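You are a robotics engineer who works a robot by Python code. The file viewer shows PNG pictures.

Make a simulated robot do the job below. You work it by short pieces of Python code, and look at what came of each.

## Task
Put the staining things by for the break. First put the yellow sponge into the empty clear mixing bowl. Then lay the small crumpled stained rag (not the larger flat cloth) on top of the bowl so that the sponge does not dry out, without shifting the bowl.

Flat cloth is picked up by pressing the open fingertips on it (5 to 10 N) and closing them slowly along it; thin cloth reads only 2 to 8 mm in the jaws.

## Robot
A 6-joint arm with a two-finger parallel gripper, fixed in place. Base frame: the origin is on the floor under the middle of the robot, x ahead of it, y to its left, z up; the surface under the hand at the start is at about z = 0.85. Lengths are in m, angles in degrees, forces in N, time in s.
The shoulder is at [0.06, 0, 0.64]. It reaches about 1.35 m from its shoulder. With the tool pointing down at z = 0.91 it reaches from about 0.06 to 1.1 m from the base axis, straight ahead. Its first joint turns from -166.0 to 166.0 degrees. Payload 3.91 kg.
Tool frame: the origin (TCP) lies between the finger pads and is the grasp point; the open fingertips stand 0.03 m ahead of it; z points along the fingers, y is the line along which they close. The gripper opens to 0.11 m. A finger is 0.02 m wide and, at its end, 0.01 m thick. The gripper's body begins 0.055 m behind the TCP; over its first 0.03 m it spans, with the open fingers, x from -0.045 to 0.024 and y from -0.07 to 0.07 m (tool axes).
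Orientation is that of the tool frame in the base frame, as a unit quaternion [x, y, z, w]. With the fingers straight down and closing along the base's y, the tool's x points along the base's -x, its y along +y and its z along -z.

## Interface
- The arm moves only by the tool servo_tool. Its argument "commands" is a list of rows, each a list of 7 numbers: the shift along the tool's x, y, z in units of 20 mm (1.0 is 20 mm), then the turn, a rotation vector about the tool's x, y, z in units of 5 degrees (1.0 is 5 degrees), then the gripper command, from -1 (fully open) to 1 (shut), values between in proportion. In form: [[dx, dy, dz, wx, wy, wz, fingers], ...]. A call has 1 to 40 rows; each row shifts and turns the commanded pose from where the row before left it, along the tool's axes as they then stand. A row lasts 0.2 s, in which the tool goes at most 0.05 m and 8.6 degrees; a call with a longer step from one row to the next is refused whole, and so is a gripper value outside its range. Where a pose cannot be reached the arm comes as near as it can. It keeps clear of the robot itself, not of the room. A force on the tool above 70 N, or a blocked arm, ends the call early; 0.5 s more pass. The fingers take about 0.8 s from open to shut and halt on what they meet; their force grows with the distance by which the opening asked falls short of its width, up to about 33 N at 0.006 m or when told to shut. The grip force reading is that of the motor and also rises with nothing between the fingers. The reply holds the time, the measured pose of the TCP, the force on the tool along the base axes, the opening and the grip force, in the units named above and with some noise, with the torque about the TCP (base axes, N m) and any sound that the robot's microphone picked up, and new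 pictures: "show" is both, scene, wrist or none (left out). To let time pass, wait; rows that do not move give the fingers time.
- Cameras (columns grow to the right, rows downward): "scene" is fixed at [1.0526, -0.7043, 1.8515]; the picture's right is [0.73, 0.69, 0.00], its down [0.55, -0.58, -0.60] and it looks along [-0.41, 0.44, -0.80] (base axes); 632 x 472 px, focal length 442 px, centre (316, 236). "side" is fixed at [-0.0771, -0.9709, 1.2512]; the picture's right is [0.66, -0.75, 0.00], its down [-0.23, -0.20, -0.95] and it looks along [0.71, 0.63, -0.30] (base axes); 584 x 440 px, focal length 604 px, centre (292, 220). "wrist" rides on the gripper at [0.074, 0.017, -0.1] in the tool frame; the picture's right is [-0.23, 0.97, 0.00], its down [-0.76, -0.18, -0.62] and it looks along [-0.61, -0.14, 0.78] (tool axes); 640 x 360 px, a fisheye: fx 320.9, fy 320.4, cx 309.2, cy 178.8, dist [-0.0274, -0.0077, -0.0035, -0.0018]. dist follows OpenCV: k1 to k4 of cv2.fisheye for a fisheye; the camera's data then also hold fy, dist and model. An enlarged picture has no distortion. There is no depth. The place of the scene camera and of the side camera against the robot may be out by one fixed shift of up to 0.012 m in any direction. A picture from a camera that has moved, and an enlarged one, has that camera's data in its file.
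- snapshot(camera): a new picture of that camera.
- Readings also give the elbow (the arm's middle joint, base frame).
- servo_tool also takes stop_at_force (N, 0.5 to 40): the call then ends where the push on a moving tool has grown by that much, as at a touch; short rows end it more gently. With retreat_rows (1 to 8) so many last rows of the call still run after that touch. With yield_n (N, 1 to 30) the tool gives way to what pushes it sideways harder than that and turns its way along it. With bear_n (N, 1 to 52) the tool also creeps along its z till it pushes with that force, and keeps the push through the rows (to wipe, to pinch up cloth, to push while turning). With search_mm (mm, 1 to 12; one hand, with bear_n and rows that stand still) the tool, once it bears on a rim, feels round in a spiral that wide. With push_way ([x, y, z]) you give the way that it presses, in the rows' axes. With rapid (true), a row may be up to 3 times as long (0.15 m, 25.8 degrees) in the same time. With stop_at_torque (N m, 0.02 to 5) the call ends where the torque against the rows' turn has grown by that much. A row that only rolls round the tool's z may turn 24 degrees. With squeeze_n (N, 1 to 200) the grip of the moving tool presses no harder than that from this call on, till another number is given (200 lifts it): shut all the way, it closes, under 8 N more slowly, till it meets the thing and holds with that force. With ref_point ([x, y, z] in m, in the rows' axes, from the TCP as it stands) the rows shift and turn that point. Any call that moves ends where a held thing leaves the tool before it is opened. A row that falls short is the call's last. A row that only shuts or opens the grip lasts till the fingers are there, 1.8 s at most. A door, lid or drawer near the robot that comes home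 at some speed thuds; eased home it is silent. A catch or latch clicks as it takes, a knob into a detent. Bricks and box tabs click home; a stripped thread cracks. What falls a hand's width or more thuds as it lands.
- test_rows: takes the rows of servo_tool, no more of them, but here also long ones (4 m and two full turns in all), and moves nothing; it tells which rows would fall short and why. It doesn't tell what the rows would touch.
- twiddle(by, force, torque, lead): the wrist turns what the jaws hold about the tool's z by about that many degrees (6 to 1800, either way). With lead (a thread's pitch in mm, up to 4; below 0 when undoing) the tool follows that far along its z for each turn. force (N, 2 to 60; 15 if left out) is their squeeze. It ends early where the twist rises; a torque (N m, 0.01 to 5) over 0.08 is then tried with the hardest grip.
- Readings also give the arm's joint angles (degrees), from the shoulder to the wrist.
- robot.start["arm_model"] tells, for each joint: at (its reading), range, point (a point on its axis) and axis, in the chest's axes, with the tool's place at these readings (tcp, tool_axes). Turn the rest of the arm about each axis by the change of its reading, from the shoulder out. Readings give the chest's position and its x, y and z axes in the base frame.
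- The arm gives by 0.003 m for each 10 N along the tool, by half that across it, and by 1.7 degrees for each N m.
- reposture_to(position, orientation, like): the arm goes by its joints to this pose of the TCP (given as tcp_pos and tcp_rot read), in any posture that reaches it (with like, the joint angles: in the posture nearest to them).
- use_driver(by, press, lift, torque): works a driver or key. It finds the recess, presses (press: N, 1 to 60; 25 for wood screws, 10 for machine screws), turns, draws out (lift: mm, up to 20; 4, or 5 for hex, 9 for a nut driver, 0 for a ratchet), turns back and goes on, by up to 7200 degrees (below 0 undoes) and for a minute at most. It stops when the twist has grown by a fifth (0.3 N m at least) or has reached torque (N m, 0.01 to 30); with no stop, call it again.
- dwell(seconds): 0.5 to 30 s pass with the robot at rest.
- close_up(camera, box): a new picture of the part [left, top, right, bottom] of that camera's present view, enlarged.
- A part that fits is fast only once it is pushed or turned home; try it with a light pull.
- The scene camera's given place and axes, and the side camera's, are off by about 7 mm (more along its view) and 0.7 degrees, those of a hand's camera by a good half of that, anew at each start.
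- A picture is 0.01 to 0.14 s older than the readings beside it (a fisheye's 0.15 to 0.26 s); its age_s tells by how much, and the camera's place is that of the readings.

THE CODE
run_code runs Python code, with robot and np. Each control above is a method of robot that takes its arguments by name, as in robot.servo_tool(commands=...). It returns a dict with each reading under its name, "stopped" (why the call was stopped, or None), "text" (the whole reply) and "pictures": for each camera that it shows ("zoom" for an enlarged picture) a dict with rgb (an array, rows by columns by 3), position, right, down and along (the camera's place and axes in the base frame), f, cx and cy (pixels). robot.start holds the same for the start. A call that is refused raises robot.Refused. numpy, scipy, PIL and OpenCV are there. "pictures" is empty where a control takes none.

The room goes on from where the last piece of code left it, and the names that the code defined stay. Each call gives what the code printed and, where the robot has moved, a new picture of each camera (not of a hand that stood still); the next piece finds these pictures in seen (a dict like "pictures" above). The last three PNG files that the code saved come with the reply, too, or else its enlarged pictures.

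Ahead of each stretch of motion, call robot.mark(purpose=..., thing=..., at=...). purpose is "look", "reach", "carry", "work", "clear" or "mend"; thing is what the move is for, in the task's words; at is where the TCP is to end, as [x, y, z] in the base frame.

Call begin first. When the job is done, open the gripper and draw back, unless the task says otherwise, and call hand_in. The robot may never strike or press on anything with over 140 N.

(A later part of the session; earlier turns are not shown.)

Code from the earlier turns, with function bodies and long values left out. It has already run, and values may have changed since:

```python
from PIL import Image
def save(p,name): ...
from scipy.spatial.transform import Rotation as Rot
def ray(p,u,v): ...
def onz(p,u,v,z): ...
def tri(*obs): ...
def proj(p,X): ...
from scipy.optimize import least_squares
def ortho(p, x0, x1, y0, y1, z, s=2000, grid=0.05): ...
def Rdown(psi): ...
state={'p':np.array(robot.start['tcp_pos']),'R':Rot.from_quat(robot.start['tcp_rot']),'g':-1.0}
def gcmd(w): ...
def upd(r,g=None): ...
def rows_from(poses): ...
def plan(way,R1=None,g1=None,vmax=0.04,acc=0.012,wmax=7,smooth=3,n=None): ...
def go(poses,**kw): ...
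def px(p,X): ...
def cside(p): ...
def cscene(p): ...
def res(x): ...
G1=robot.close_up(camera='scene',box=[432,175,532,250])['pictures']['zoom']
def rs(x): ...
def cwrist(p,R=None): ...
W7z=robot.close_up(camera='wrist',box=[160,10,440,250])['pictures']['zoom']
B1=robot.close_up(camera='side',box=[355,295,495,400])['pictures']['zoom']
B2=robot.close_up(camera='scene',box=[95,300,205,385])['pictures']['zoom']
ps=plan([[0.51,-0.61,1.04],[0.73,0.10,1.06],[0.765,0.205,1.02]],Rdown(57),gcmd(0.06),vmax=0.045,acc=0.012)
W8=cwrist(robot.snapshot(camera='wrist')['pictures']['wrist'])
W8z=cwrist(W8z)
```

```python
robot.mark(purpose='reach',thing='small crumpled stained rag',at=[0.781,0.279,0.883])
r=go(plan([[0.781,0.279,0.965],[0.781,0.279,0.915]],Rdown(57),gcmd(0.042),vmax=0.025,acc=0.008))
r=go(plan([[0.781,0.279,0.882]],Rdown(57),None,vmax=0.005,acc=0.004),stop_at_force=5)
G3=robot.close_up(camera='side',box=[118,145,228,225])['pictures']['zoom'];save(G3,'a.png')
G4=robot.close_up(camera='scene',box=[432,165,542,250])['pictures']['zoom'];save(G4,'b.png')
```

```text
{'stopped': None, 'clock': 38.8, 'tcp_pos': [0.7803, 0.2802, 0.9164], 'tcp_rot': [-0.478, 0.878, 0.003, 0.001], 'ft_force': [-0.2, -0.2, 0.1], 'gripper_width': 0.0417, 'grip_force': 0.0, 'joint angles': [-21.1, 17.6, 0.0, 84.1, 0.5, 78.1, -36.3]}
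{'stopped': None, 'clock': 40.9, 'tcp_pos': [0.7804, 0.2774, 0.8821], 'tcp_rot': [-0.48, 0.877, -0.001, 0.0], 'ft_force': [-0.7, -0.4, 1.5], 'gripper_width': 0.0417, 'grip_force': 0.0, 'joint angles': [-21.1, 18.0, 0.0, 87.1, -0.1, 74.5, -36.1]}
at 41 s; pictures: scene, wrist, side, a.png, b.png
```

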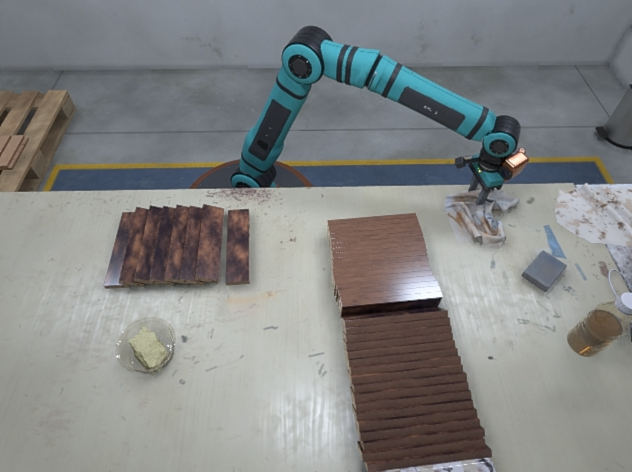

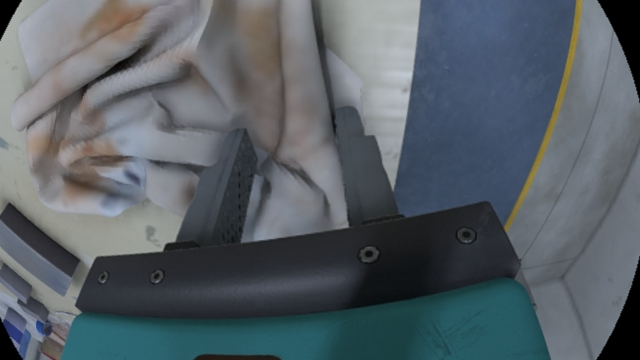

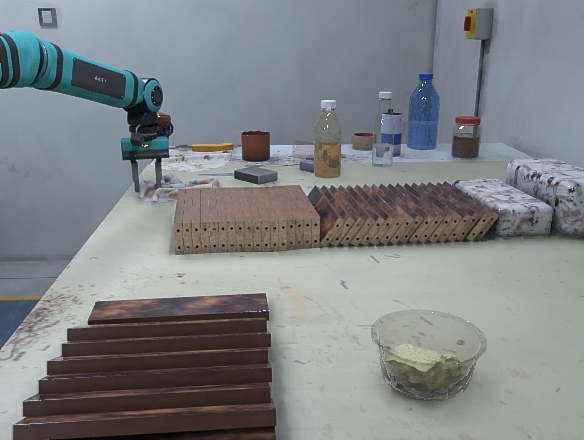

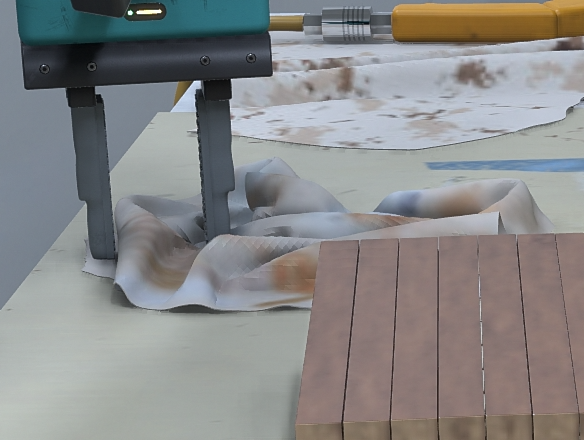

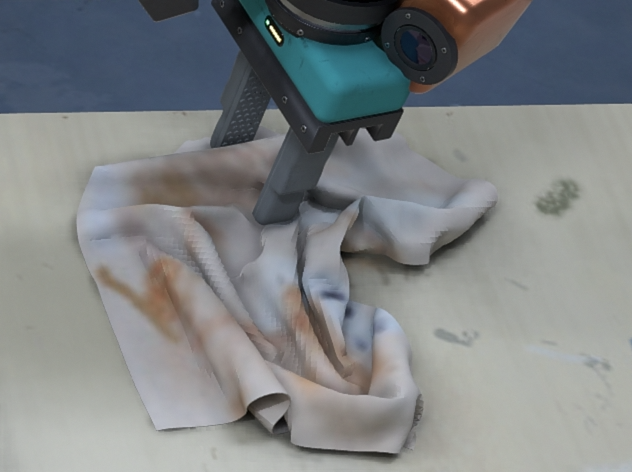

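```python
rows=[[0,0,0,0,0,0,gcmd(w)] for w in (0.034,0.026,0.018,0.010,0.0)]
r=robot.servo_tool(commands=rows,squeeze_n=200);upd(r,1)
if r['gripper_width']>0.001:
    robot.mark(purpose='carry',thing='small crumpled stained rag',at=[0.46,-0.78,0.92])
    ps=plan([[0.785,0.27,0.98],[0.78,0.22,1.13],[0.75,0.18,1.235]],Rdown(52),1,vmax=0.03,acc=0.007)
    print(robot.test_rows(commands=rows_from(ps))['text'])
    r=go(ps)
G3=robot.close_up(camera='side',box=[30,0,310,210])['pictures']['zoom'];save(G3,'a.png')
G4=robot.close_up(camera='scene',box=[380,60,620,240])['pictures']['zoom'];save(G4,'b.png')
```

```text
{'stopped': None, 'clock': 44.2, 'tcp_pos': [0.7809, 0.2777, 0.8822], 'tcp_rot': [-0.479, 0.878, -0.004, -0.003], 'ft_force': [-0.6, -0.5, 1.8], 'gripper_width': 0.0031, 'grip_force': 33.0, 'joint angles': [-21.2, 18.2, 0.0, 86.8, -0.4, 75.0, -35.9]}
every row is in reach
{'stopped': None, 'clock': 48.0, 'tcp_pos': [0.7495, 0.1781, 1.235], 'tcp_rot': [-0.438, 0.899, 0.001, 0.002], 'ft_force': [-0.7, -0.2, 0.9], 'gripper_width': 0.0031, 'grip_force': 32.9, 'joint angles': [-14.4, 16.9, 0.0, 50.9, 0.2, 111.7, -37.5]}
at 50 s; pictures: scene, wrist, side, a.png, b.png
```

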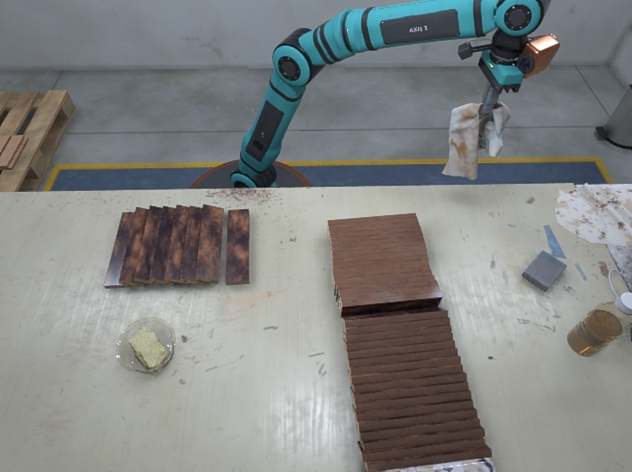

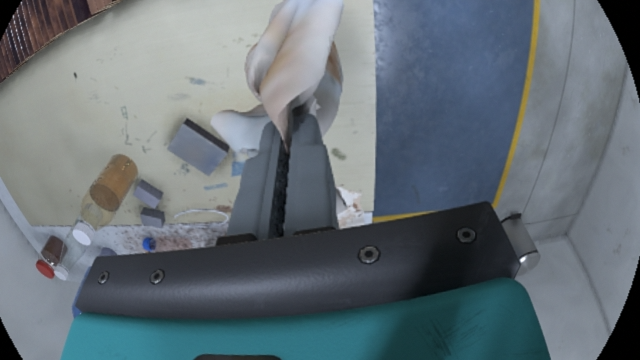

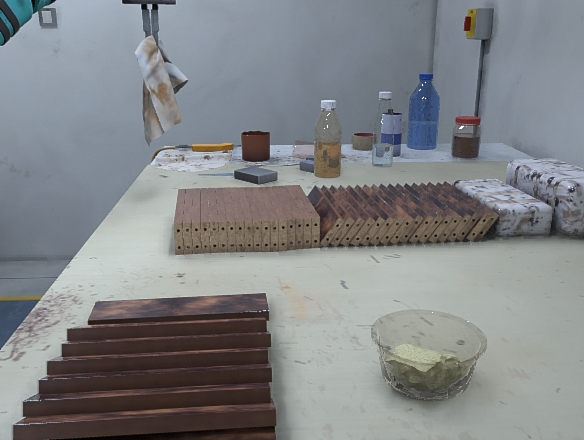

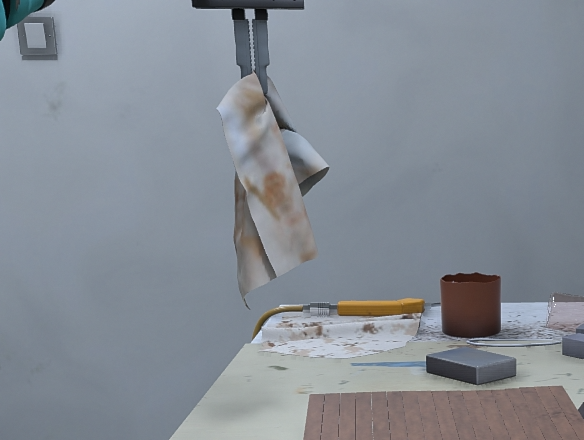

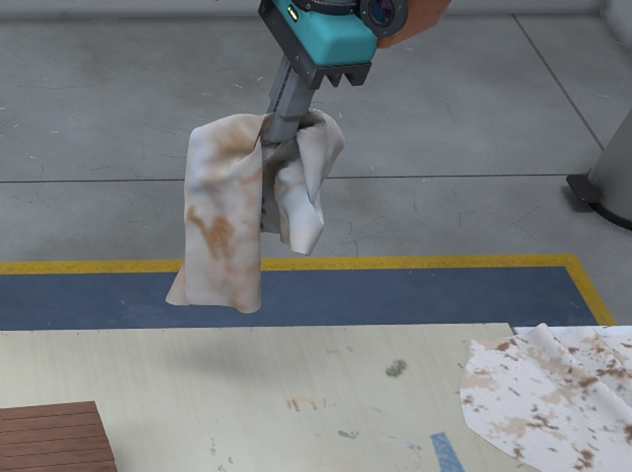

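```python
H1=robot.close_up(camera='side',box=[75,20,245,150])['pictures']['zoom'];save(H1,'a.png')
H2=robot.close_up(camera='scene',box=[410,85,545,187])['pictures']['zoom'];save(H2,'b.png')
H3=robot.close_up(camera='wrist',box=[190,0,390,180])['pictures']['zoom'];save(H3,'c.png')
X=state['p']+state['R'].apply([0,0,0.03]);print(proj(H1,X),proj(H2,X),proj(cwrist(H3),X))
```

```text
[262.4886 102.7134] [340.7391 116.1482] [346.9008 487.6192]
at 54 s; pictures: a.png, b.png, c.png
```

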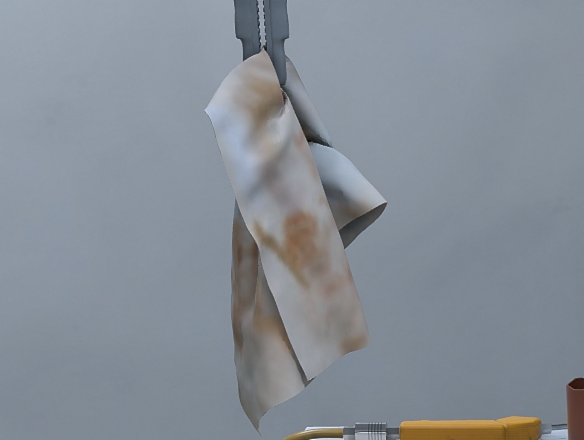

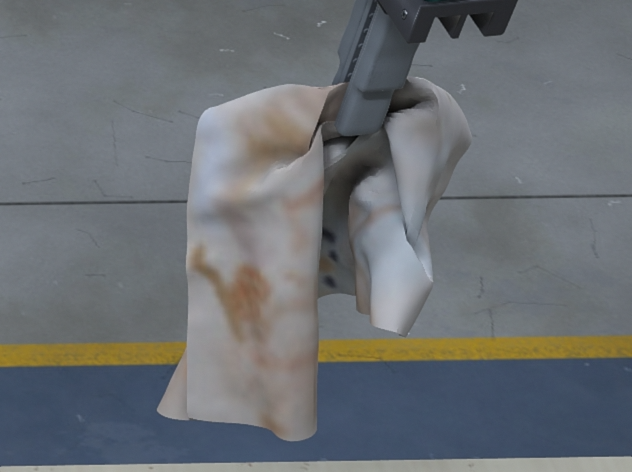

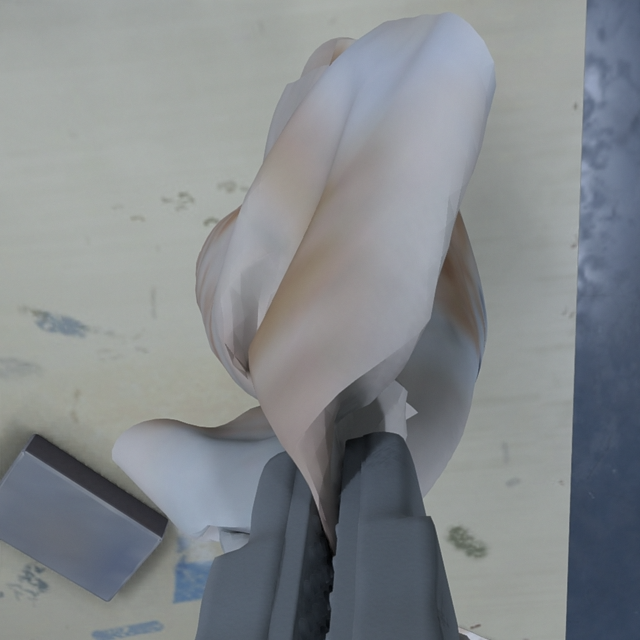

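```python
def shift(p,du,dv,dist):
    q=dict(p);q['position']=p['position']-du*dist/p['f']*p['right']-dv*dist/p['f']*p['down'];return q
h1=shift(H1,0,-12,1.33);h2=shift(H2,10,8,1.03)
Ri=state['R'].inv()
for n,a,b in [('shoulder',(206,110),(200,115)),('A',(308,381),(187,418)),('fold',(367,346),(303,440)),('lobe',(387,203),(405,335)),('lowest',(260,433),(157,411)),('lowest2',(306,386),(157,411)),('lowest3',(260,433),(325,295)),('farsh',(287,57),(420,78)),('stain',(300,235),(250,290)),('stain2',(256,226),(195,250)),('lobe2',(344,248),(360,312)),('lobe3',(333,146),(432,280))]:
    X,e=tri((h1,*a),(h2,*b));print(n,X,Ri.apply(X-state['p']),e,proj(cwrist(H3),X))
for u,v in [(260,433),(236,350),(233,250)]:
    o,d=ray(h1,u,v)
    for t in (1.35,1.38,1.41,1.44,1.47,1.5): X=o+d*t;print((u,v),Ri.apply(X-state['p']),proj(h2,X),proj(cwrist(H3),X))
```

```text
shoulder [0.6844 0.1466 1.1949] [0.0651 0.0319 0.0398] [0.0008, 0.0008] [458.6565 -18.8874]
A [0.7359 0.1308 1.0226] [ 0.0466 -0.0184  0.2122] [0.0, 0.0] [272.4081  66.7749]
fold [0.7972 0.1453 1.0374] [-0.0027 -0.0578  0.1976] [0.0001, 0.0001] [200.9536 271.1029]
lobe [0.8239 0.1488 1.1306] [-0.0223 -0.0767  0.1045] [0.0003, 0.0003] [102.5644 470.8988]
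lowest [0.7095 0.1534 0.9904] [0.0452 0.0163 0.2444] [0.0021, 0.0021] [383.3664  30.6403]
lowest2 [0.7231 0.1191 1.024 ] [ 0.0636 -0.0155  0.2107] [0.0027, 0.0027] [263.4015  -1.3634]
lowest3 [0.7551 0.2566 0.9959] [-0.0642  0.044   0.2394] [0.0358, 0.0358] [512.7682 332.0114]
farsh [0.773  0.1883 1.2308] [-0.0225 -0.0122  0.0043] [0.0065, 0.0065] [305.1333 693.926 ]
stain [0.7429 0.1394 1.1161] [ 0.0351 -0.0187  0.1187] [0.0004, 0.0004] [244.5532 178.0942]
stain2 [0.7079 0.1372 1.1242] [0.0584 0.0076 0.1105] [0.0002, 0.0002] [324.4777  34.1191]
lobe2 [0.7949 0.1682 1.1062] [-0.0197 -0.0419  0.1289] [0.0063, 0.0063] [234.5146 395.3355]
lobe3 [0.8131 0.1766 1.1589] [-0.0376 -0.051   0.0763] [0.0123, 0.0123] [194.6482 559.2961]
(260, 433) [0.0921 0.0124 0.237 ] [ 84.2095 419.2029] [ 333.7845 -149.6786]
(260, 433) [0.0627 0.0139 0.2426] [130.1521 418.6189] [363.5619 -30.6026]
(260, 433) [0.0332 0.0154 0.2482] [175.4936 418.0426] [388.9178  70.7919]
(260, 433) [0.0038 0.017  0.2538] [220.2459 417.4738] [410.7688 158.171 ]
(260, 433) [-0.0256  0.0185  0.2595] [264.4202 416.9124] [429.7946 234.2528]
(260, 433) [-0.0551  0.02    0.2651] [308.0277 416.3581] [446.51   301.0952]
(236, 350) [0.0839 0.0239 0.185 ] [110.2992 337.9567] [ 376.9097 -133.7369]
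(236, 350) [0.0543 0.0257 0.1895] [158.0324 336.059 ] [408.4709   3.3243]
(236, 350) [0.0247 0.0275 0.1939] [205.1838 334.1844] [434.8429 117.8505]
(236, 350) [-0.0049  0.0293  0.1984] [251.764  332.3326] [457.2083 214.9771]
(236, 350) [-0.0345  0.0311  0.2028] [297.7834 330.503 ] [476.4157 298.3894]
(236, 350) [-0.0642  0.0329  0.2073] [343.252  328.6954] [493.0899 370.8006]
(233, 250) [0.076  0.0217 0.1236] [149.2759 255.1749] [372.3856 -93.8853]
(233, 250) [0.0462 0.0234 0.1267] [199.8443 251.8091] [411.4697  70.7873]
(233, 250) [0.0164 0.0252 0.1297] [249.8679 248.4795] [443.1317 204.1881]
(233, 250) [-0.0134  0.0269  0.1328] [299.3554 245.1857] [469.3023 314.4524]
(233, 250) [-0.0432  0.0287  0.1359] [348.3154 241.9269] [491.2963 407.1191]
(233, 250) [-0.073   0.0304  0.139 ] [396.7562 238.7027] [510.0395 486.0895]
at 54 s; pictures: none, as the robot has not moved
```

```python
BC=np.array([0.495,-0.671,0.902]);az=np.radians(135);m=np.array([np.cos(az),np.sin(az),0]);e=np.cross([0,0,1],m)
robot.mark(purpose='carry',thing='small crumpled stained rag',at=list(map(float,BC+0.10*m+[0,0,0.045])))
pre=BC-0.11*m+[0,0,0.205]
ps=plan([[0.63,-0.45,1.235],[0.59,-0.74,1.19],pre],Rdown(65),1,vmax=0.04,acc=0.005)
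print(len(ps),robot.test_rows(commands=rows_from(ps))['text'])
r=go(ps)
H1=robot.close_up(camera='side',box=[304,160,584,410])['pictures']['zoom'];save(H1,'a.png')
H2=robot.close_up(camera='scene',box=[50,290,230,440])['pictures']['zoom'];save(H2,'b.png')
```

```text
33 would fall short: row 24, 25, 26 (row 24: joint 5 at its end (1 is at the shoulder); short by 0.029 m and 1.0 degrees; another posture of the arm reaches the last pose)
{'stopped': None, 'clock': 59.9, 'tcp_pos': [0.6087, -0.5843, 1.2077], 'tcp_rot': [-0.513, 0.858, -0.003, 0.004], 'ft_force': [1.2, 0.6, -0.6], 'gripper_width': 0.0031, 'grip_force': 33.2, 'joint angles': [47.0, 27.9, 0.0, 37.0, 0.4, 114.5, -108.5]}
at 61 s; pictures: scene, wrist, side, a.png, b.png
```

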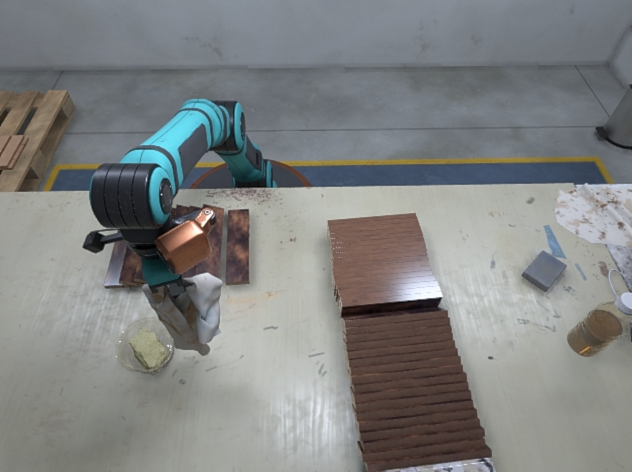

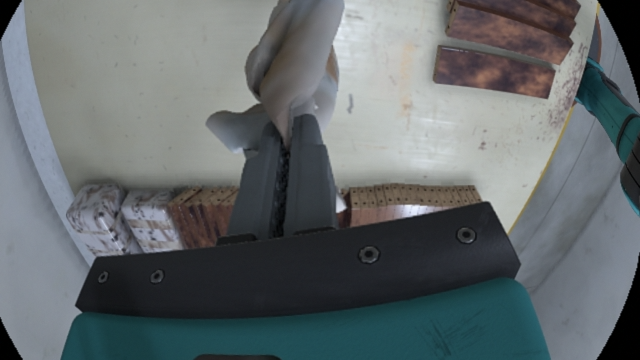

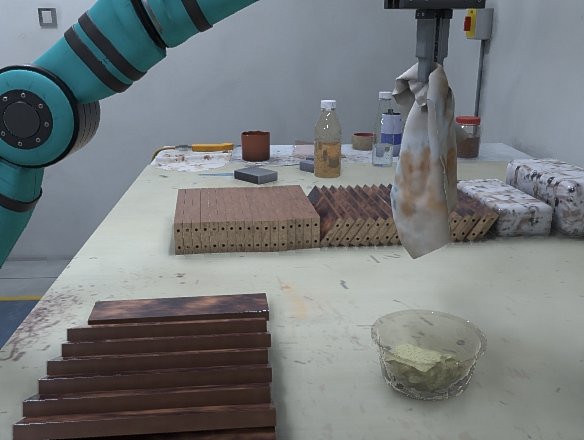

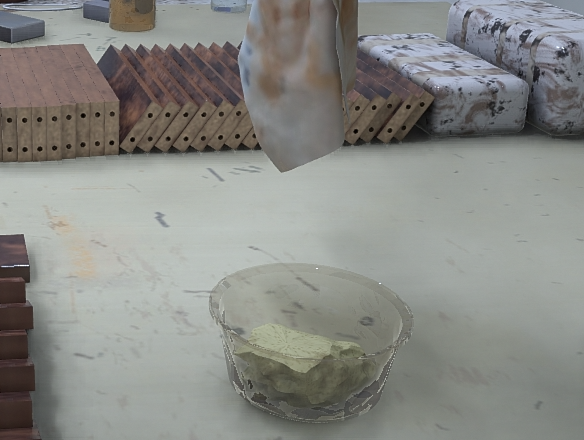

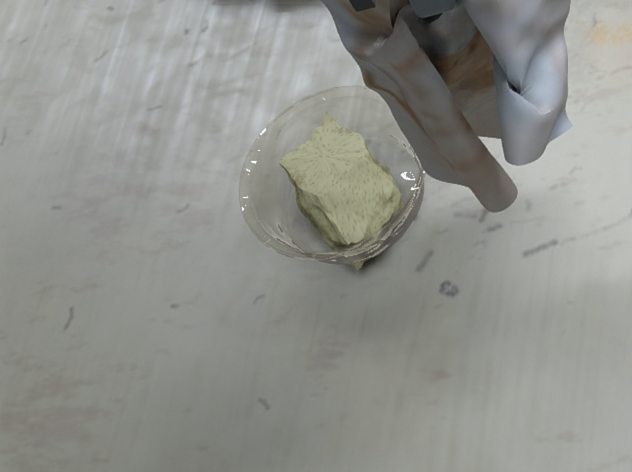

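```python
H1=robot.close_up(camera='side',box=[290,50,570,265])['pictures']['zoom'];save(H1,'a.png')
H2=robot.close_up(camera='scene',box=[115,260,250,362])['pictures']['zoom'];save(H2,'b.png')
H3=robot.close_up(camera='wrist',box=[190,0,390,180])['pictures']['zoom'];save(H3,'c.png')
X=state['p']+state['R'].apply([0,0,0.03]);print(proj(cside(H1),X),proj(cscene(H2),X),proj(cwrist(H3),X))
```

```text
[289.8119  69.9169] [287.9205 133.905 ] [350.9433 495.6606]
at 66 s; pictures: a.png, b.png, c.png
```

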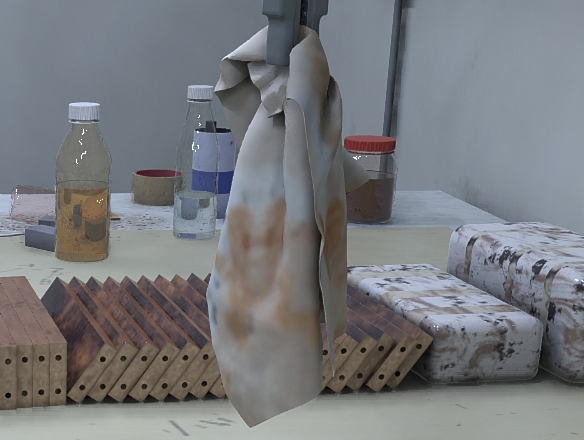

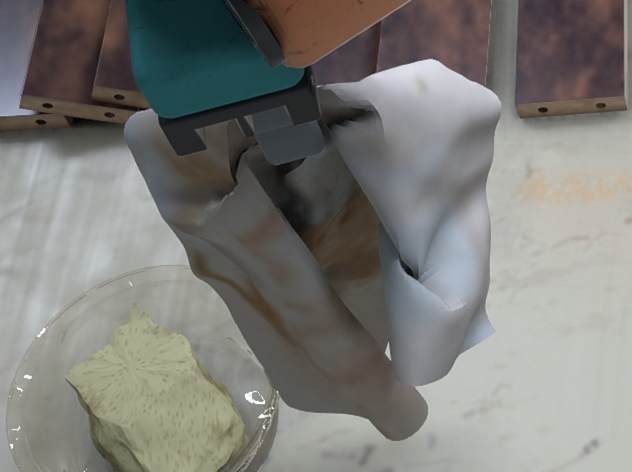

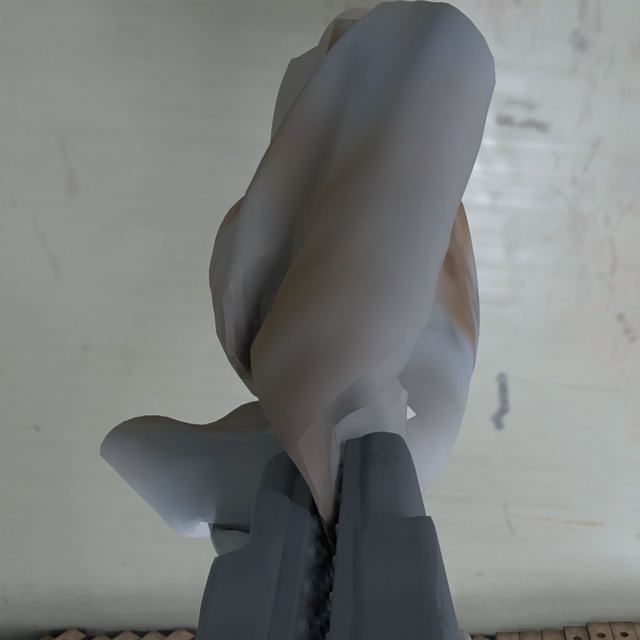

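```python
h1=cside(H1);h2=cscene(H2);h3=cwrist(H3)
Ri=state['R'].inv()
for n,a,b in [('shoulder',(288,100),(128,120)),('B',(250,427),(495,332)),('A',(335,378),(285,407)),('lobe',(368,178),(420,385)),('farsh',(221,62),(432,60)),('farsh2',(215,93),(500,103)),('foldAB',(322,390),(285,407)),('fold',(346,335),(405,440))]:
    X,er=tri((h1,*a),(h2,*b));print(n,X,Ri.apply(X-state['p']),er,proj(h3,X))
for u,v in [(207,290),(225,210),(245,135)]:
    o,d=ray(h1,u,v)
    for t in np.arange(0.78,0.87,0.015): X=o+d*t;print((u,v),Ri.apply(X-state['p']),proj(h2,X),proj(h3,X))
```

```text
shoulder [ 0.55   -0.6195  1.1661] [0.0589 0.0355 0.041 ] [0.002, 0.002] [496.8902  36.7464]
B [ 0.6199 -0.5522  0.9384] [-0.0326  0.0078  0.2694] [0.0129, 0.0129] [407.9975 255.6641]
A [ 0.5998 -0.6358  0.9927] [ 0.0503 -0.0146  0.215 ] [0.0003, 0.0003] [283.1098  54.2088]
lobe [ 0.6891 -0.6031  1.1032] [-0.0211 -0.0787  0.1053] [0.0002, 0.0002] [ 96.4666 473.3411]
farsh [ 0.6229 -0.5265  1.1785] [-0.0575  0.0152  0.0293] [0.0001, 0.0001] [489.7304 713.3416]
farsh2 [ 0.6421 -0.5129  1.1554] [-0.0785  0.0049  0.0526] [0.002, 0.002] [452.9184 710.7202]
foldAB [ 0.5944 -0.633   0.9846] [ 0.0505 -0.0084  0.223 ] [0.0027, 0.0027] [304.2435  45.3333]
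fold [ 0.6564 -0.6115  1.0036] [ 0.0022 -0.053   0.2046] [0.0014, 0.0014] [214.4545 252.3067]
(207, 290) [0.0097 0.0561 0.1611] [325.3327 186.4428] [554.3976 178.6266]
(207, 290) [-0.0029  0.049   0.165 ] [358.238 196.203] [532.5118 227.9297]
(207, 290) [-0.0156  0.0419  0.169 ] [391.045 205.934] [512.5911 272.8061]
(207, 290) [-0.0282  0.0348  0.1729] [423.7542 215.636 ] [494.3821 313.8264]
(207, 290) [-0.0408  0.0277  0.1768] [456.366  225.3091] [477.6733 351.4672]
(207, 290) [-0.0534  0.0206  0.1807] [488.8808 234.9535] [462.2866 386.1295]
(225, 210) [0.0041 0.0428 0.1127] [315.3202 153.021 ] [531.8952 265.0325]
(225, 210) [-0.0087  0.0355  0.1157] [349.79   162.6774] [507.3997 319.0339]
(225, 210) [-0.0214  0.0281  0.1187] [384.2204 172.3227] [485.2953 367.7637]
(225, 210) [-0.0341  0.0207  0.1217] [418.6116 181.957 ] [465.2484 411.9579]
(225, 210) [-0.0468  0.0134  0.1247] [452.9636 191.5803] [446.9843 452.2217]
(225, 210) [-0.0595  0.006   0.1277] [487.2765 201.1927] [430.2754 489.057 ]
(245, 135) [0.0023 0.0304 0.0675] [296.2644 120.9378] [500.6727 358.681 ]
(245, 135) [-0.0105  0.0228  0.0697] [332.192  130.4772] [472.9712 418.7809]
(245, 135) [-0.0232  0.0152  0.0718] [368.1484 140.0243] [448.2661 472.3801]
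(245, 135) [-0.036   0.0075  0.0739] [404.1337 149.579 ] [426.0961 520.4791]
(245, 135) [-0.0487 -0.0001  0.0761] [440.1479 159.1415] [406.0901 563.8832]
(245, 135) [-0.0615 -0.0077  0.0782] [476.1912 168.7116] [387.946 603.248]
at 66 s; pictures: none, as the robot has not moved
```

```python
from scipy.interpolate import PchipInterpolator
Pv=BC-0.066*m
def tipw(s,h,lat=0): return Pv+s*m+lat*e+[0,0,h]
def Rl(phi,psi=62): return Rot.from_rotvec(e*np.radians(phi))*Rdown(psi)
def lay(keys,phi0,vmax=0.02,acc=0.005,psi=62):
    T=np.array([state['p']+state['R'].apply([0,0,0.03])]+[k[0] for k in keys]);PH=[phi0]+[k[1] for k in keys]
    s=np.r_[0,np.cumsum(np.linalg.norm(np.diff(T,axis=0),axis=1))];L=s[-1]
    f=PchipInterpolator(s,T);g=PchipInterpolator(s,PH);N=1
    while True:
        k=np.arange(N);v=np.minimum(np.minimum((k+0.7)*acc,(N-k-0.3)*acc),vmax)
        if v.sum()>=L:break
        N+=1
    out=[]
    for t in np.cumsum(v)/v.sum()*L:
        R=Rl(float(g(t)),psi);out.append((f(t)-R.apply([0,0,0.03]),R,state['g']))
    return out
K1=[(np.array([0.597,-0.69,1.13]),0),(tipw(-0.047,0.178),0),(tipw(-0.025,0.147),5),(tipw(0.02,0.135),18),(tipw(0.07,0.113),33)]
K2=[(tipw(0.11,0.08),45),(tipw(0.14,0.045),52),(tipw(0.15,0.02),55)]
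ps=lay(K1,0)
t1=robot.test_rows(commands=rows_from(lay(K1+K2,0)))['text'];print(len(ps),t1)
def looks():
    global H1,H2,H3
    H1=robot.close_up(camera='side',box=[294,200,584,420])['pictures']['zoom'];save(H1,'a.png')
    H2=robot.close_up(camera='scene',box=[70,285,230,405])['pictures']['zoom'];save(H2,'b.png')
if 'every row' in t1:
    r=go(ps);looks()
```

```text
21 would fall short: row 4 (row 4: joint 5 at its end (1 is at the shoulder); short by 0.01 m and 1.0 degrees; another posture of the arm reaches the last pose)
at 66 s; pictures: scene, wrist, side
```

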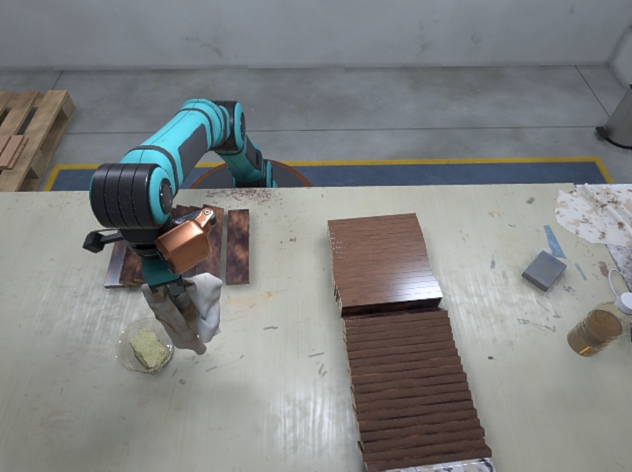

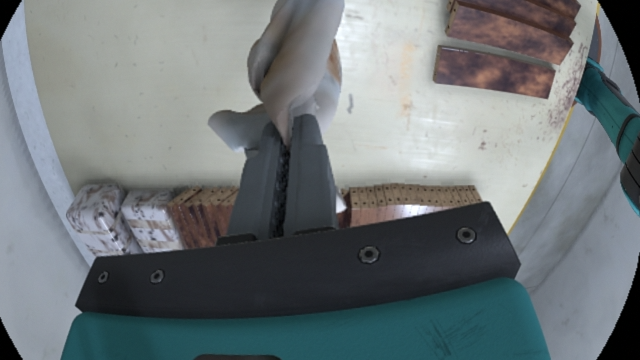

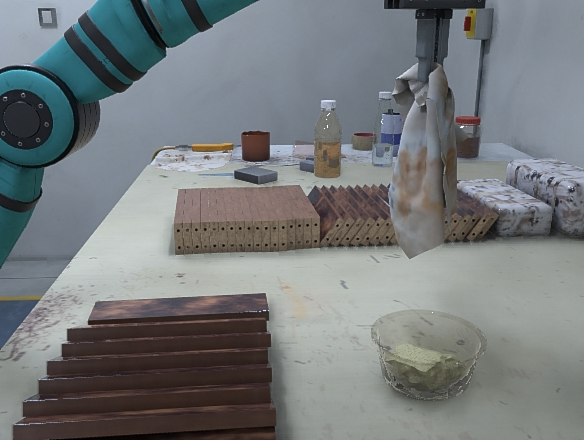

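```python
K1=[(np.array([0.604,-0.685,1.118]),2),(tipw(-0.047,0.178),3),(tipw(-0.025,0.147),7),(tipw(0.02,0.135),18),(tipw(0.07,0.113),33)]
ps=lay(K1,0)
t1=robot.test_rows(commands=rows_from(lay(K1+K2,0)))['text'];print(len(ps),t1)
if 'every row' in t1:
    r=go(ps);looks()
```

```text
21 every row is in reach
{'stopped': 'stopped in row 12: the arm was blocked (upper arm on something outside); the commanded pose is now the measured one', 'clock': 68.5, 'tcp_pos': [0.5949, -0.7166, 1.1343], 'tcp_rot': [-0.516, 0.857, -0.018, 0.005], 'ft_force': [-0.7, -0.1, 0.0], 'gripper_width': 0.0031, 'grip_force': 33.2, 'joint angles': [53.4, 37.4, 0.0, 29.1, 0.6, 111.2, -115.3]}
at 70 s; pictures: scene, wrist, side, a.png, b.png
```

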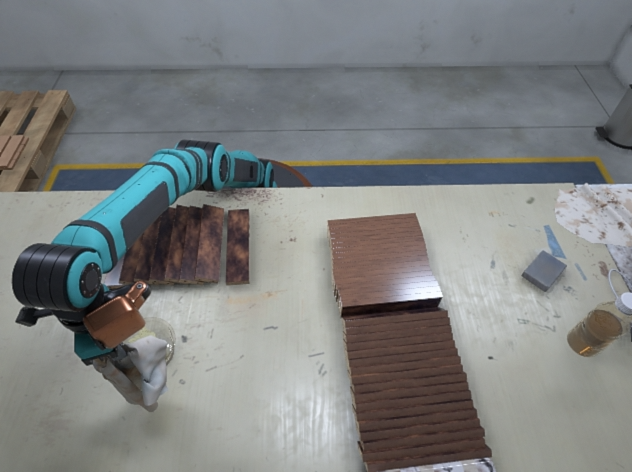

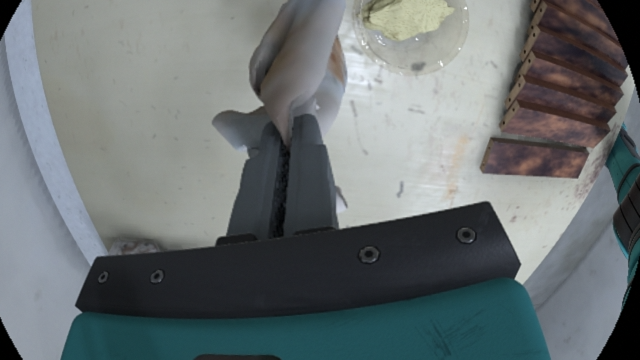

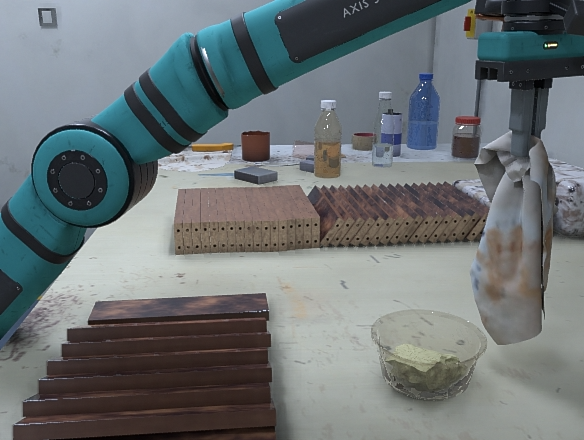

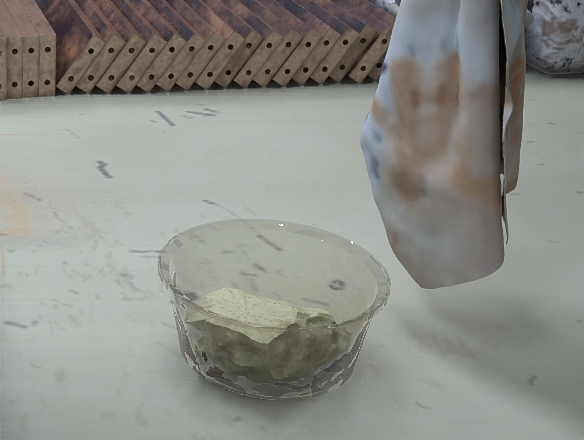

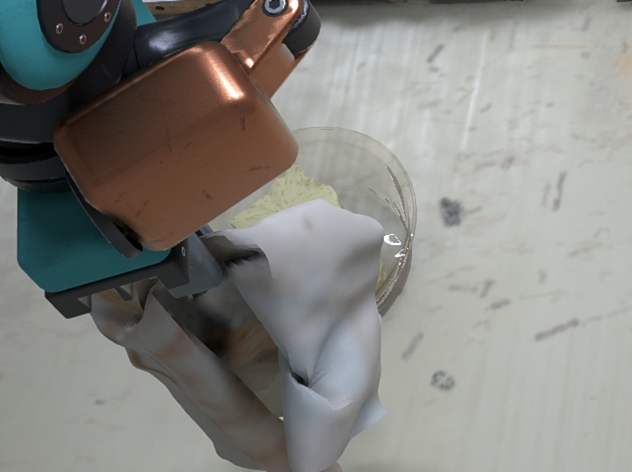

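```python
AM=robot.start['arm_model'];CP=np.array(robot.start['chest position']);CA=np.array(robot.start['chest axes']).T
def fk(q):
    p=np.array(AM['tcp']);M=np.array(AM['tool_axes']).T
    for i in reversed(range(7)):
        a=np.array(AM['axis'][i])
        if not a.any():continue
        Rm=Rot.from_rotvec(a/np.linalg.norm(a)*np.radians(q[i]-AM['at'][i])).as_matrix();o=np.array(AM['point'][i])
        p=o+Rm@(p-o);M=Rm@M
    return CP+CA@p,Rot.from_matrix(CA@M)
def ikpath(ps,q0):
    q=np.array(q0,float);off=state['p']-fk(q)[0];out=[];idx=[0,1,3,4,5,6]
    for P,Q,_ in ps:
        def f(x):
            qq=q.copy();qq[idx]=x;p,R=fk(qq);return np.r_[p+off-P,0.3*(R*Q.inv()).as_rotvec()]
        q[idx]=least_squares(f,q[idx],method='lm').x;out.append(q.copy())
    return np.array(out)
robot.mark(purpose='mend',thing='small crumpled stained rag',at=list(map(float,tipw(-0.03,0.185)+[0,0,0.03])))
ps=lay([(tipw(-0.03,0.185,-0.01),14)],2,vmax=0.01,acc=0.004)
Q=ikpath(ps,r['joint angles']);print(Q)
if np.all(np.diff(np.r_[r['joint angles'][1],Q[:,1]])<0):
    r=go(ps);print(r['text']);looks()
```

```text
[[  53.506    36.6228    0.       30.6655    0.4541  109.8926 -115.3288]
 [  53.9243   34.2937    0.       35.2193    0.7989  105.6133 -115.6643]
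 [  54.5548   31.4078    0.       40.8437    1.3473   99.8624 -116.2202]
 [  55.2038   28.9177    0.       45.7071    1.9568   94.4889 -116.8524]
 [  55.6557   27.3835    0.       48.7214    2.4127   90.977  -117.3291]
 [  55.8442   26.7825    0.       49.9081    2.6113   89.5569 -117.5372]]
{'stopped': None, 'clock': 72.7, 'tcp_pos': [0.565, -0.725, 1.1151], 'tcp_rot': [-0.512, 0.851, -0.117, 0.028], 'ft_force': [0.5, 1.3, -0.6], 'gripper_width': 0.0031, 'grip_force': 33.2, 'joint angles': [55.9, 26.8, 0.0, 49.9, 2.6, 89.4, -117.7]}
clock: 72.7
tcp_pos: [0.565, -0.725, 1.1151]
tcp_rot: [-0.512, 0.851, -0.117, 0.028]
ft_force: [0.5, 1.3, -0.6]
ft_torque: [0.02, 0.04, -0.01]
gripper_width: 0.0031
grip_force: 33.2
joint angles: [55.9, 26.8, 0.0, 49.9, 2.6, 89.4, -117.7]
elbow: [0.2343, -0.2539, 1.1509]
joints allow a turn about the tool's z of: [290.0, -50.0]
the upper arm leant on something, up to 25 N
chest position: [0.0619, -0.002, 0.6388]
chest axes: [[1.0, 0.0, -0.0033], [0.0, 1.0, 0.0035], [0.0033, -0.0035, 1.0]]
stops so far: 1
at 74 s; pictures: scene, wrist, side, a.png, b.png
```

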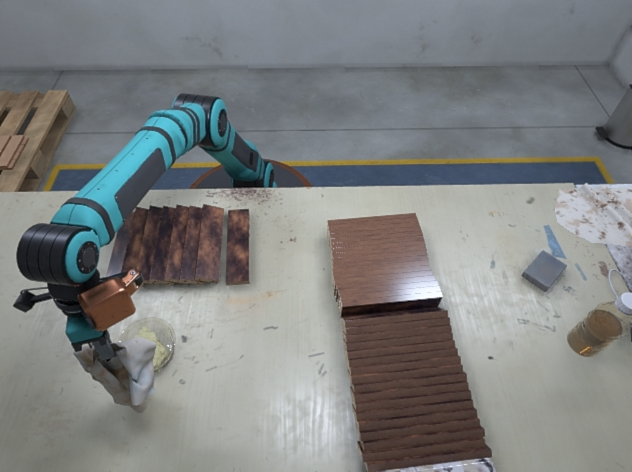

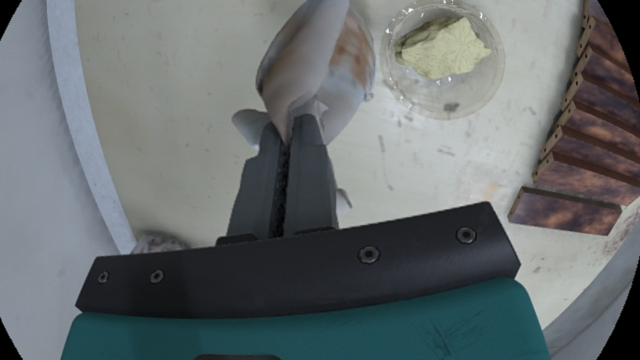

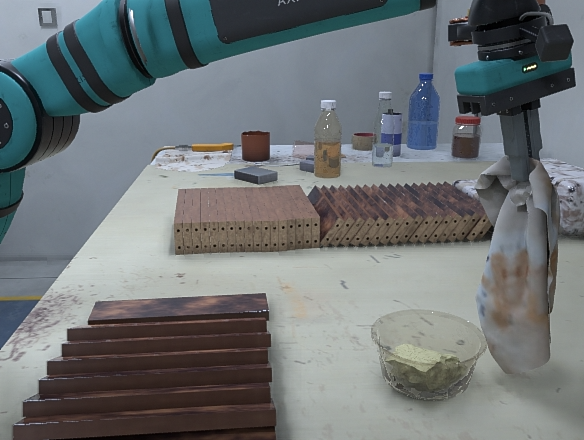

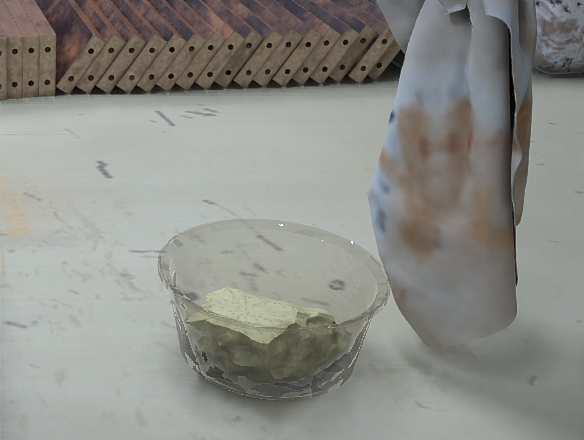

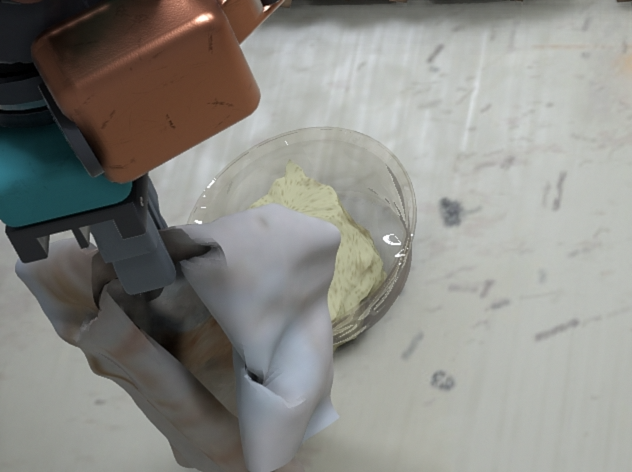

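```python
robot.mark(purpose='carry',thing='small crumpled stained rag',at=list(map(float,tipw(0.15,0.02)-Rl(55).apply([0,0,0.03]))))
K1=[(tipw(-0.018,0.152),17),(tipw(0.02,0.135),24),(tipw(0.07,0.11),36)]
full=lay(K1+K2,14,vmax=0.014,acc=0.004)
Q=ikpath(full,r['joint angles']);print(Q[::2])
t1=robot.test_rows(commands=rows_from(full))['text'];print(t1)
if 'every row' in t1 and Q[:,1].max()<28:
    r=go(lay(K1,14,vmax=0.014,acc=0.004));print(r['text']);looks()
```

```text
[[  55.9754   26.5829    0.       50.5794    2.6676   88.96   -117.6869]
 [  56.4502   24.7219    0.       55.5038    3.0335   84.6996 -118.3184]
 [  57.342    21.3638    0.       62.8257    3.983    77.739  -119.5566]
 [  57.9406   15.9376    0.       72.4062    5.4655   68.9068 -120.8699]
 [  58.7558   11.1539    0.       81.0588    7.6718   59.7182 -122.9587]
 [  59.6741    6.796     0.       89.1613   10.8551   50.458  -126.0571]
 [  60.5873    3.2378    0.       96.2502   14.8924   42.3865 -130.1366]
 [  61.4995    0.3241    0.      102.6782   20.3962   35.075  -135.7718]
 [  62.4049   -1.9949    0.      108.6078   28.3455   28.4777 -143.9341]
 [  63.1673   -3.3969    0.      113.7145   39.373    23.0676 -155.2429]
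 [  63.5228   -3.7198    0.      116.4609   48.0298   20.4123 -164.1141]]
every row is in reach
{'stopped': None, 'clock': 78.7, 'tcp_pos': [0.4792, -0.6569, 1.0366], 'tcp_rot': [-0.49, 0.814, -0.301, 0.075], 'ft_force': [0.2, 0.5, -0.2], 'gripper_width': 0.0029, 'grip_force': 33.3, 'joint angles': [59.8, 6.2, 0.0, 90.8, 11.7, 48.3, -126.9]}
clock: 78.7
tcp_pos: [0.4792, -0.6569, 1.0366]
tcp_rot: [-0.49, 0.814, -0.301, 0.075]
ft_force: [0.2, 0.5, -0.2]
ft_torque: [0.03, 0.05, 0.03]
gripper_width: 0.0029
grip_force: 33.3
joint angles: [59.8, 6.2, 0.0, 90.8, 11.7, 48.3, -126.9]
elbow: [0.1126, -0.0932, 1.2248]
joints allow a turn about the tool's z of: [300.0, -40.0]
chest position: [0.0615, -0.0003, 0.6391]
chest axes: [[1.0, 0.0, -0.0023], [0.0, 1.0, 0.0023], [0.0023, -0.0023, 1.0]]
stops so far: 1
at 80 s; pictures: scene, wrist, side, a.png, b.png
```

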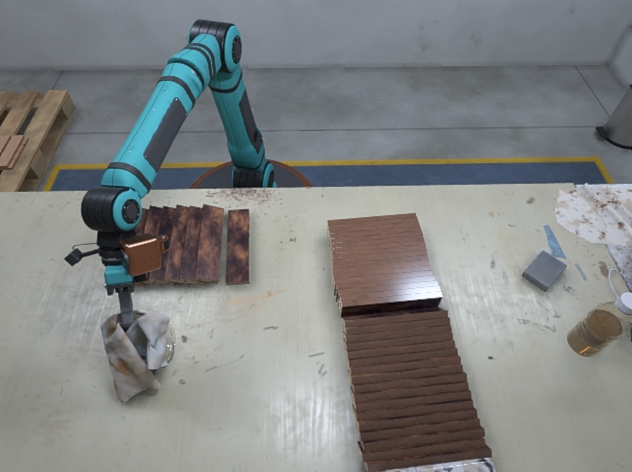

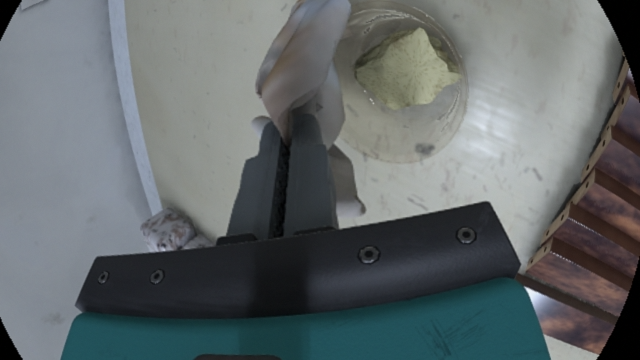

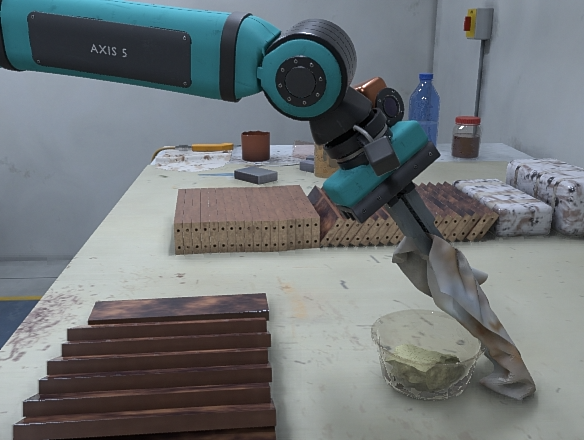

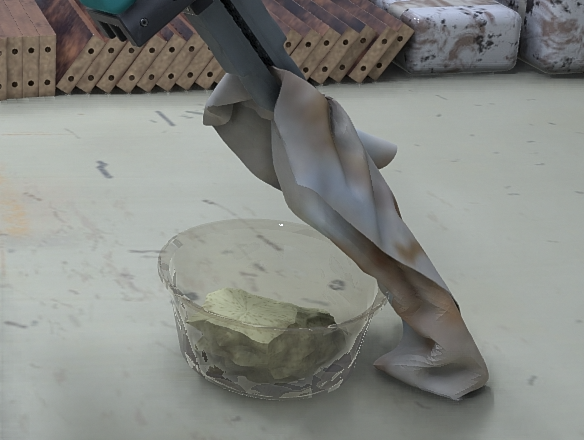

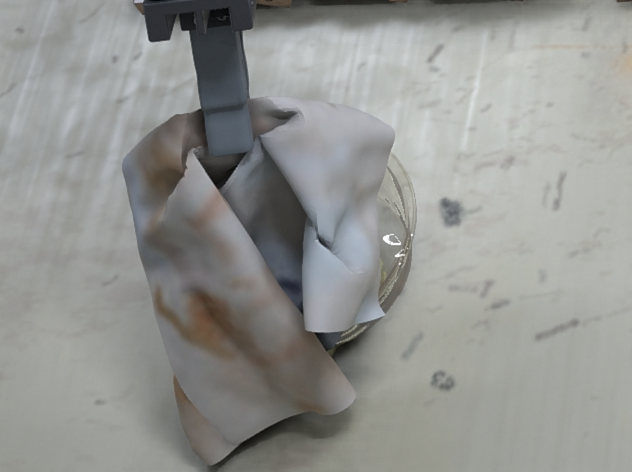

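```python
h1=cside(H1);h2=cscene(H2)
H3=robot.close_up(camera='wrist',box=[235,0,485,230])['pictures']['zoom'];save(H3,'c.png');h3=cwrist(H3)
Ri=state['R'].inv()
def sl(X): d=X-BC;return np.array([d@m,d@e,d[2]])
print('tip',sl(state['p']+state['R'].apply([0,0,0.03])))
for n,a,b in [('shoulder',(290,205),(124,165)),('A',(457,400),(212,464)),('lobe',(397,147),(308,331)),('farsh2',(205,120),(393,130)),('farsh',(222,80),(280,98)),('fold',(460,310),(354,400)),('stain',(408,250),(170,315)),('top',(275,68),(185,115))]:
    X,er=tri((h1,*a),(h2,*b));print(n,sl(X),Ri.apply(X-state['p']),er,proj(h3,X))
for z in (0.90,0.92,0.94,0.96): print(z,sl(onz(h2,385,316,z)),proj(h1,onz(h2,385,316,z)),proj(h3,onz(h2,385,316,z)),sl(onz(h2,335,345,z)),sl(onz(h2,160,325,z)))
```

```text
tip [0.0034 0.0012 0.1104]
shoulder [0.0132 0.0716 0.0764] [0.0591 0.0474 0.0517] [0.0048, 0.0048] [311.8933  38.9362]
A [-0.1045  0.0426 -0.0626] [0.0353 0.0265 0.2333] [0.0069, 0.0069] [198.6757  88.4876]
lobe [-0.0811 -0.0399  0.0611] [-0.0277 -0.0495  0.1197] [0.0001, 0.0001] [ 43.8982 374.998 ]
farsh2 [ 0.0294 -0.0677  0.0699] [-0.079   0.0226  0.0474] [0.0007, 0.0007] [278.418  576.7852]
farsh [ 0.0307 -0.0192  0.1123] [-0.0257  0.0139  0.0124] [0.0028, 0.0028] [230.2651 532.7489]
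fold [-0.1041 -0.0278 -0.0355] [-0.0274 -0.0092  0.2113] [0.0207, 0.0207] [153.6685 265.6656]
stain [-0.0594  0.0449  0.0364] [0.0439 0.0061 0.1268] [0.0018, 0.0018] [138.5821 119.4919]
top [0.0119 0.0193 0.1323] [ 0.0191 -0.0005  0.0073] [0.0031, 0.0031] [112.6924 387.146 ]
0.9 [-0.0501 -0.0575 -0.002 ] [328.528  230.2042] [202.0197 384.5151] [-0.0659 -0.0326 -0.002 ] [-0.0519  0.0674 -0.002 ]
0.92 [-0.0577 -0.0642  0.018 ] [339.7431 196.3614] [159.4413 409.1624] [-0.0733 -0.0398  0.018 ] [-0.0595  0.0581  0.018 ]
0.94 [-0.0654 -0.0709  0.038 ] [350.9364 162.5839] [115.0625 434.8519] [-0.0806 -0.047   0.038 ] [-0.0671  0.0488  0.038 ]
0.96 [-0.0731 -0.0775  0.058 ] [362.1081 128.8718] [ 68.7667 461.6511] [-0.0879 -0.0542  0.058 ] [-0.0748  0.0396  0.058 ]
at 81 s; pictures: c.png
```

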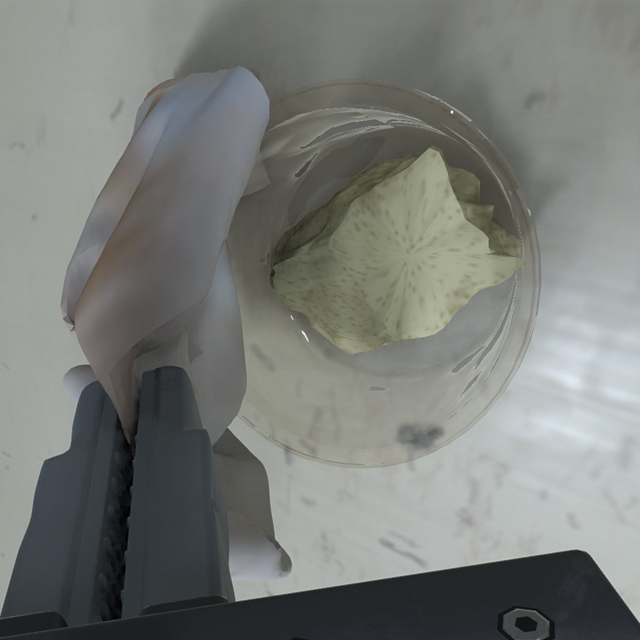

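```python
SS=cside(robot.start['pictures']['side']);SC=cscene(robot.start['pictures']['scene'])
hs=[]
for a,b in [((266,293),(249,283)),((266,318),(218,281)),((270,333),(196,280)),((267,347),(180,280)),((271,364),(164,280)),((269,384),(147,281)),((274,403),(132,283))]:
    X,er=tri((SS,*a),(SC,*b));print(X,sl(X),er);hs.append(X[2])
K2=[(tipw(0.105,0.08,0.002),43),(tipw(0.13,0.048,0.004),48),(tipw(0.139,0.026,0.004),50)]
ps=lay(K2,36,vmax=0.012,acc=0.004)
P,Rq,_=ps[-1];cs=[P+Rq.apply([x,0.07,-0.055]) for x in(-0.045,0.024)];print(cs,[sl(c) for c in cs])
t1=robot.test_rows(commands=rows_from(ps))['text'];print(t1)
if 'every row' in t1 and max(hs)<min(c[2] for c in cs)-0.012:
    r=go(ps);print(r['text']);looks()
```

```text
[ 0.5196 -0.3868  0.8614] [ 0.1836 -0.2183 -0.0406] [0.004, 0.004]
[ 0.4592 -0.4414  0.8624] [ 0.1877 -0.137  -0.0396] [0.0009, 0.0009]
[ 0.4217 -0.4824  0.8701] [ 0.1852 -0.0815 -0.0319] [0.0012, 0.0012]
[ 0.3911 -0.5092  0.8715] [ 0.1879 -0.0409 -0.0305] [0.001, 0.001]
[ 0.3638 -0.5396  0.8734] [ 0.1857 -0.0001 -0.0286] [0.0009, 0.0009]
[ 0.3325 -0.5692  0.873 ] [ 0.1869  0.0429 -0.029 ] [0.0016, 0.0016]
[ 0.3099 -0.5987  0.8737] [ 0.1821  0.0798 -0.0283] [0.0021, 0.0021]
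[array([ 0.3741, -0.5238,  0.9213]), array([ 0.3366, -0.5796,  0.9367])] [array([ 0.1896, -0.0186,  0.0193]), array([0.1766, 0.0474, 0.0347])]
every row is in reach
{'stopped': None, 'clock': 84.9, 'tcp_pos': [0.4257, -0.6074, 0.9468], 'tcp_rot': [-0.466, 0.778, -0.409, 0.101], 'ft_force': [0.2, 0.0, 0.7], 'gripper_width': 0.0031, 'grip_force': 33.2, 'joint angles': [62.8, -1.8, 0.0, 112.8, 34.5, 24.3, -150.6]}
clock: 84.9
tcp_pos: [0.4257, -0.6074, 0.9468]
tcp_rot: [-0.466, 0.778, -0.409, 0.101]
ft_force: [0.2, 0.0, 0.7]
ft_torque: [0.02, 0.0, -0.01]
gripper_width: 0.0031
grip_force: 33.2
joint angles: [62.8, -1.8, 0.0, 112.8, 34.5, 24.3, -150.6]
elbow: [0.0744, -0.0259, 1.236]
joints allow a turn about the tool's z of: [320.0, -20.0]
chest position: [0.0612, 0.0001, 0.6392]
chest axes: [[1.0, 0.0, -0.0019], [0.0, 1.0, 0.0018], [0.0019, -0.0018, 1.0]]
stops so far: 1
at 85 s; pictures: scene, wrist, side, a.png, b.png
```

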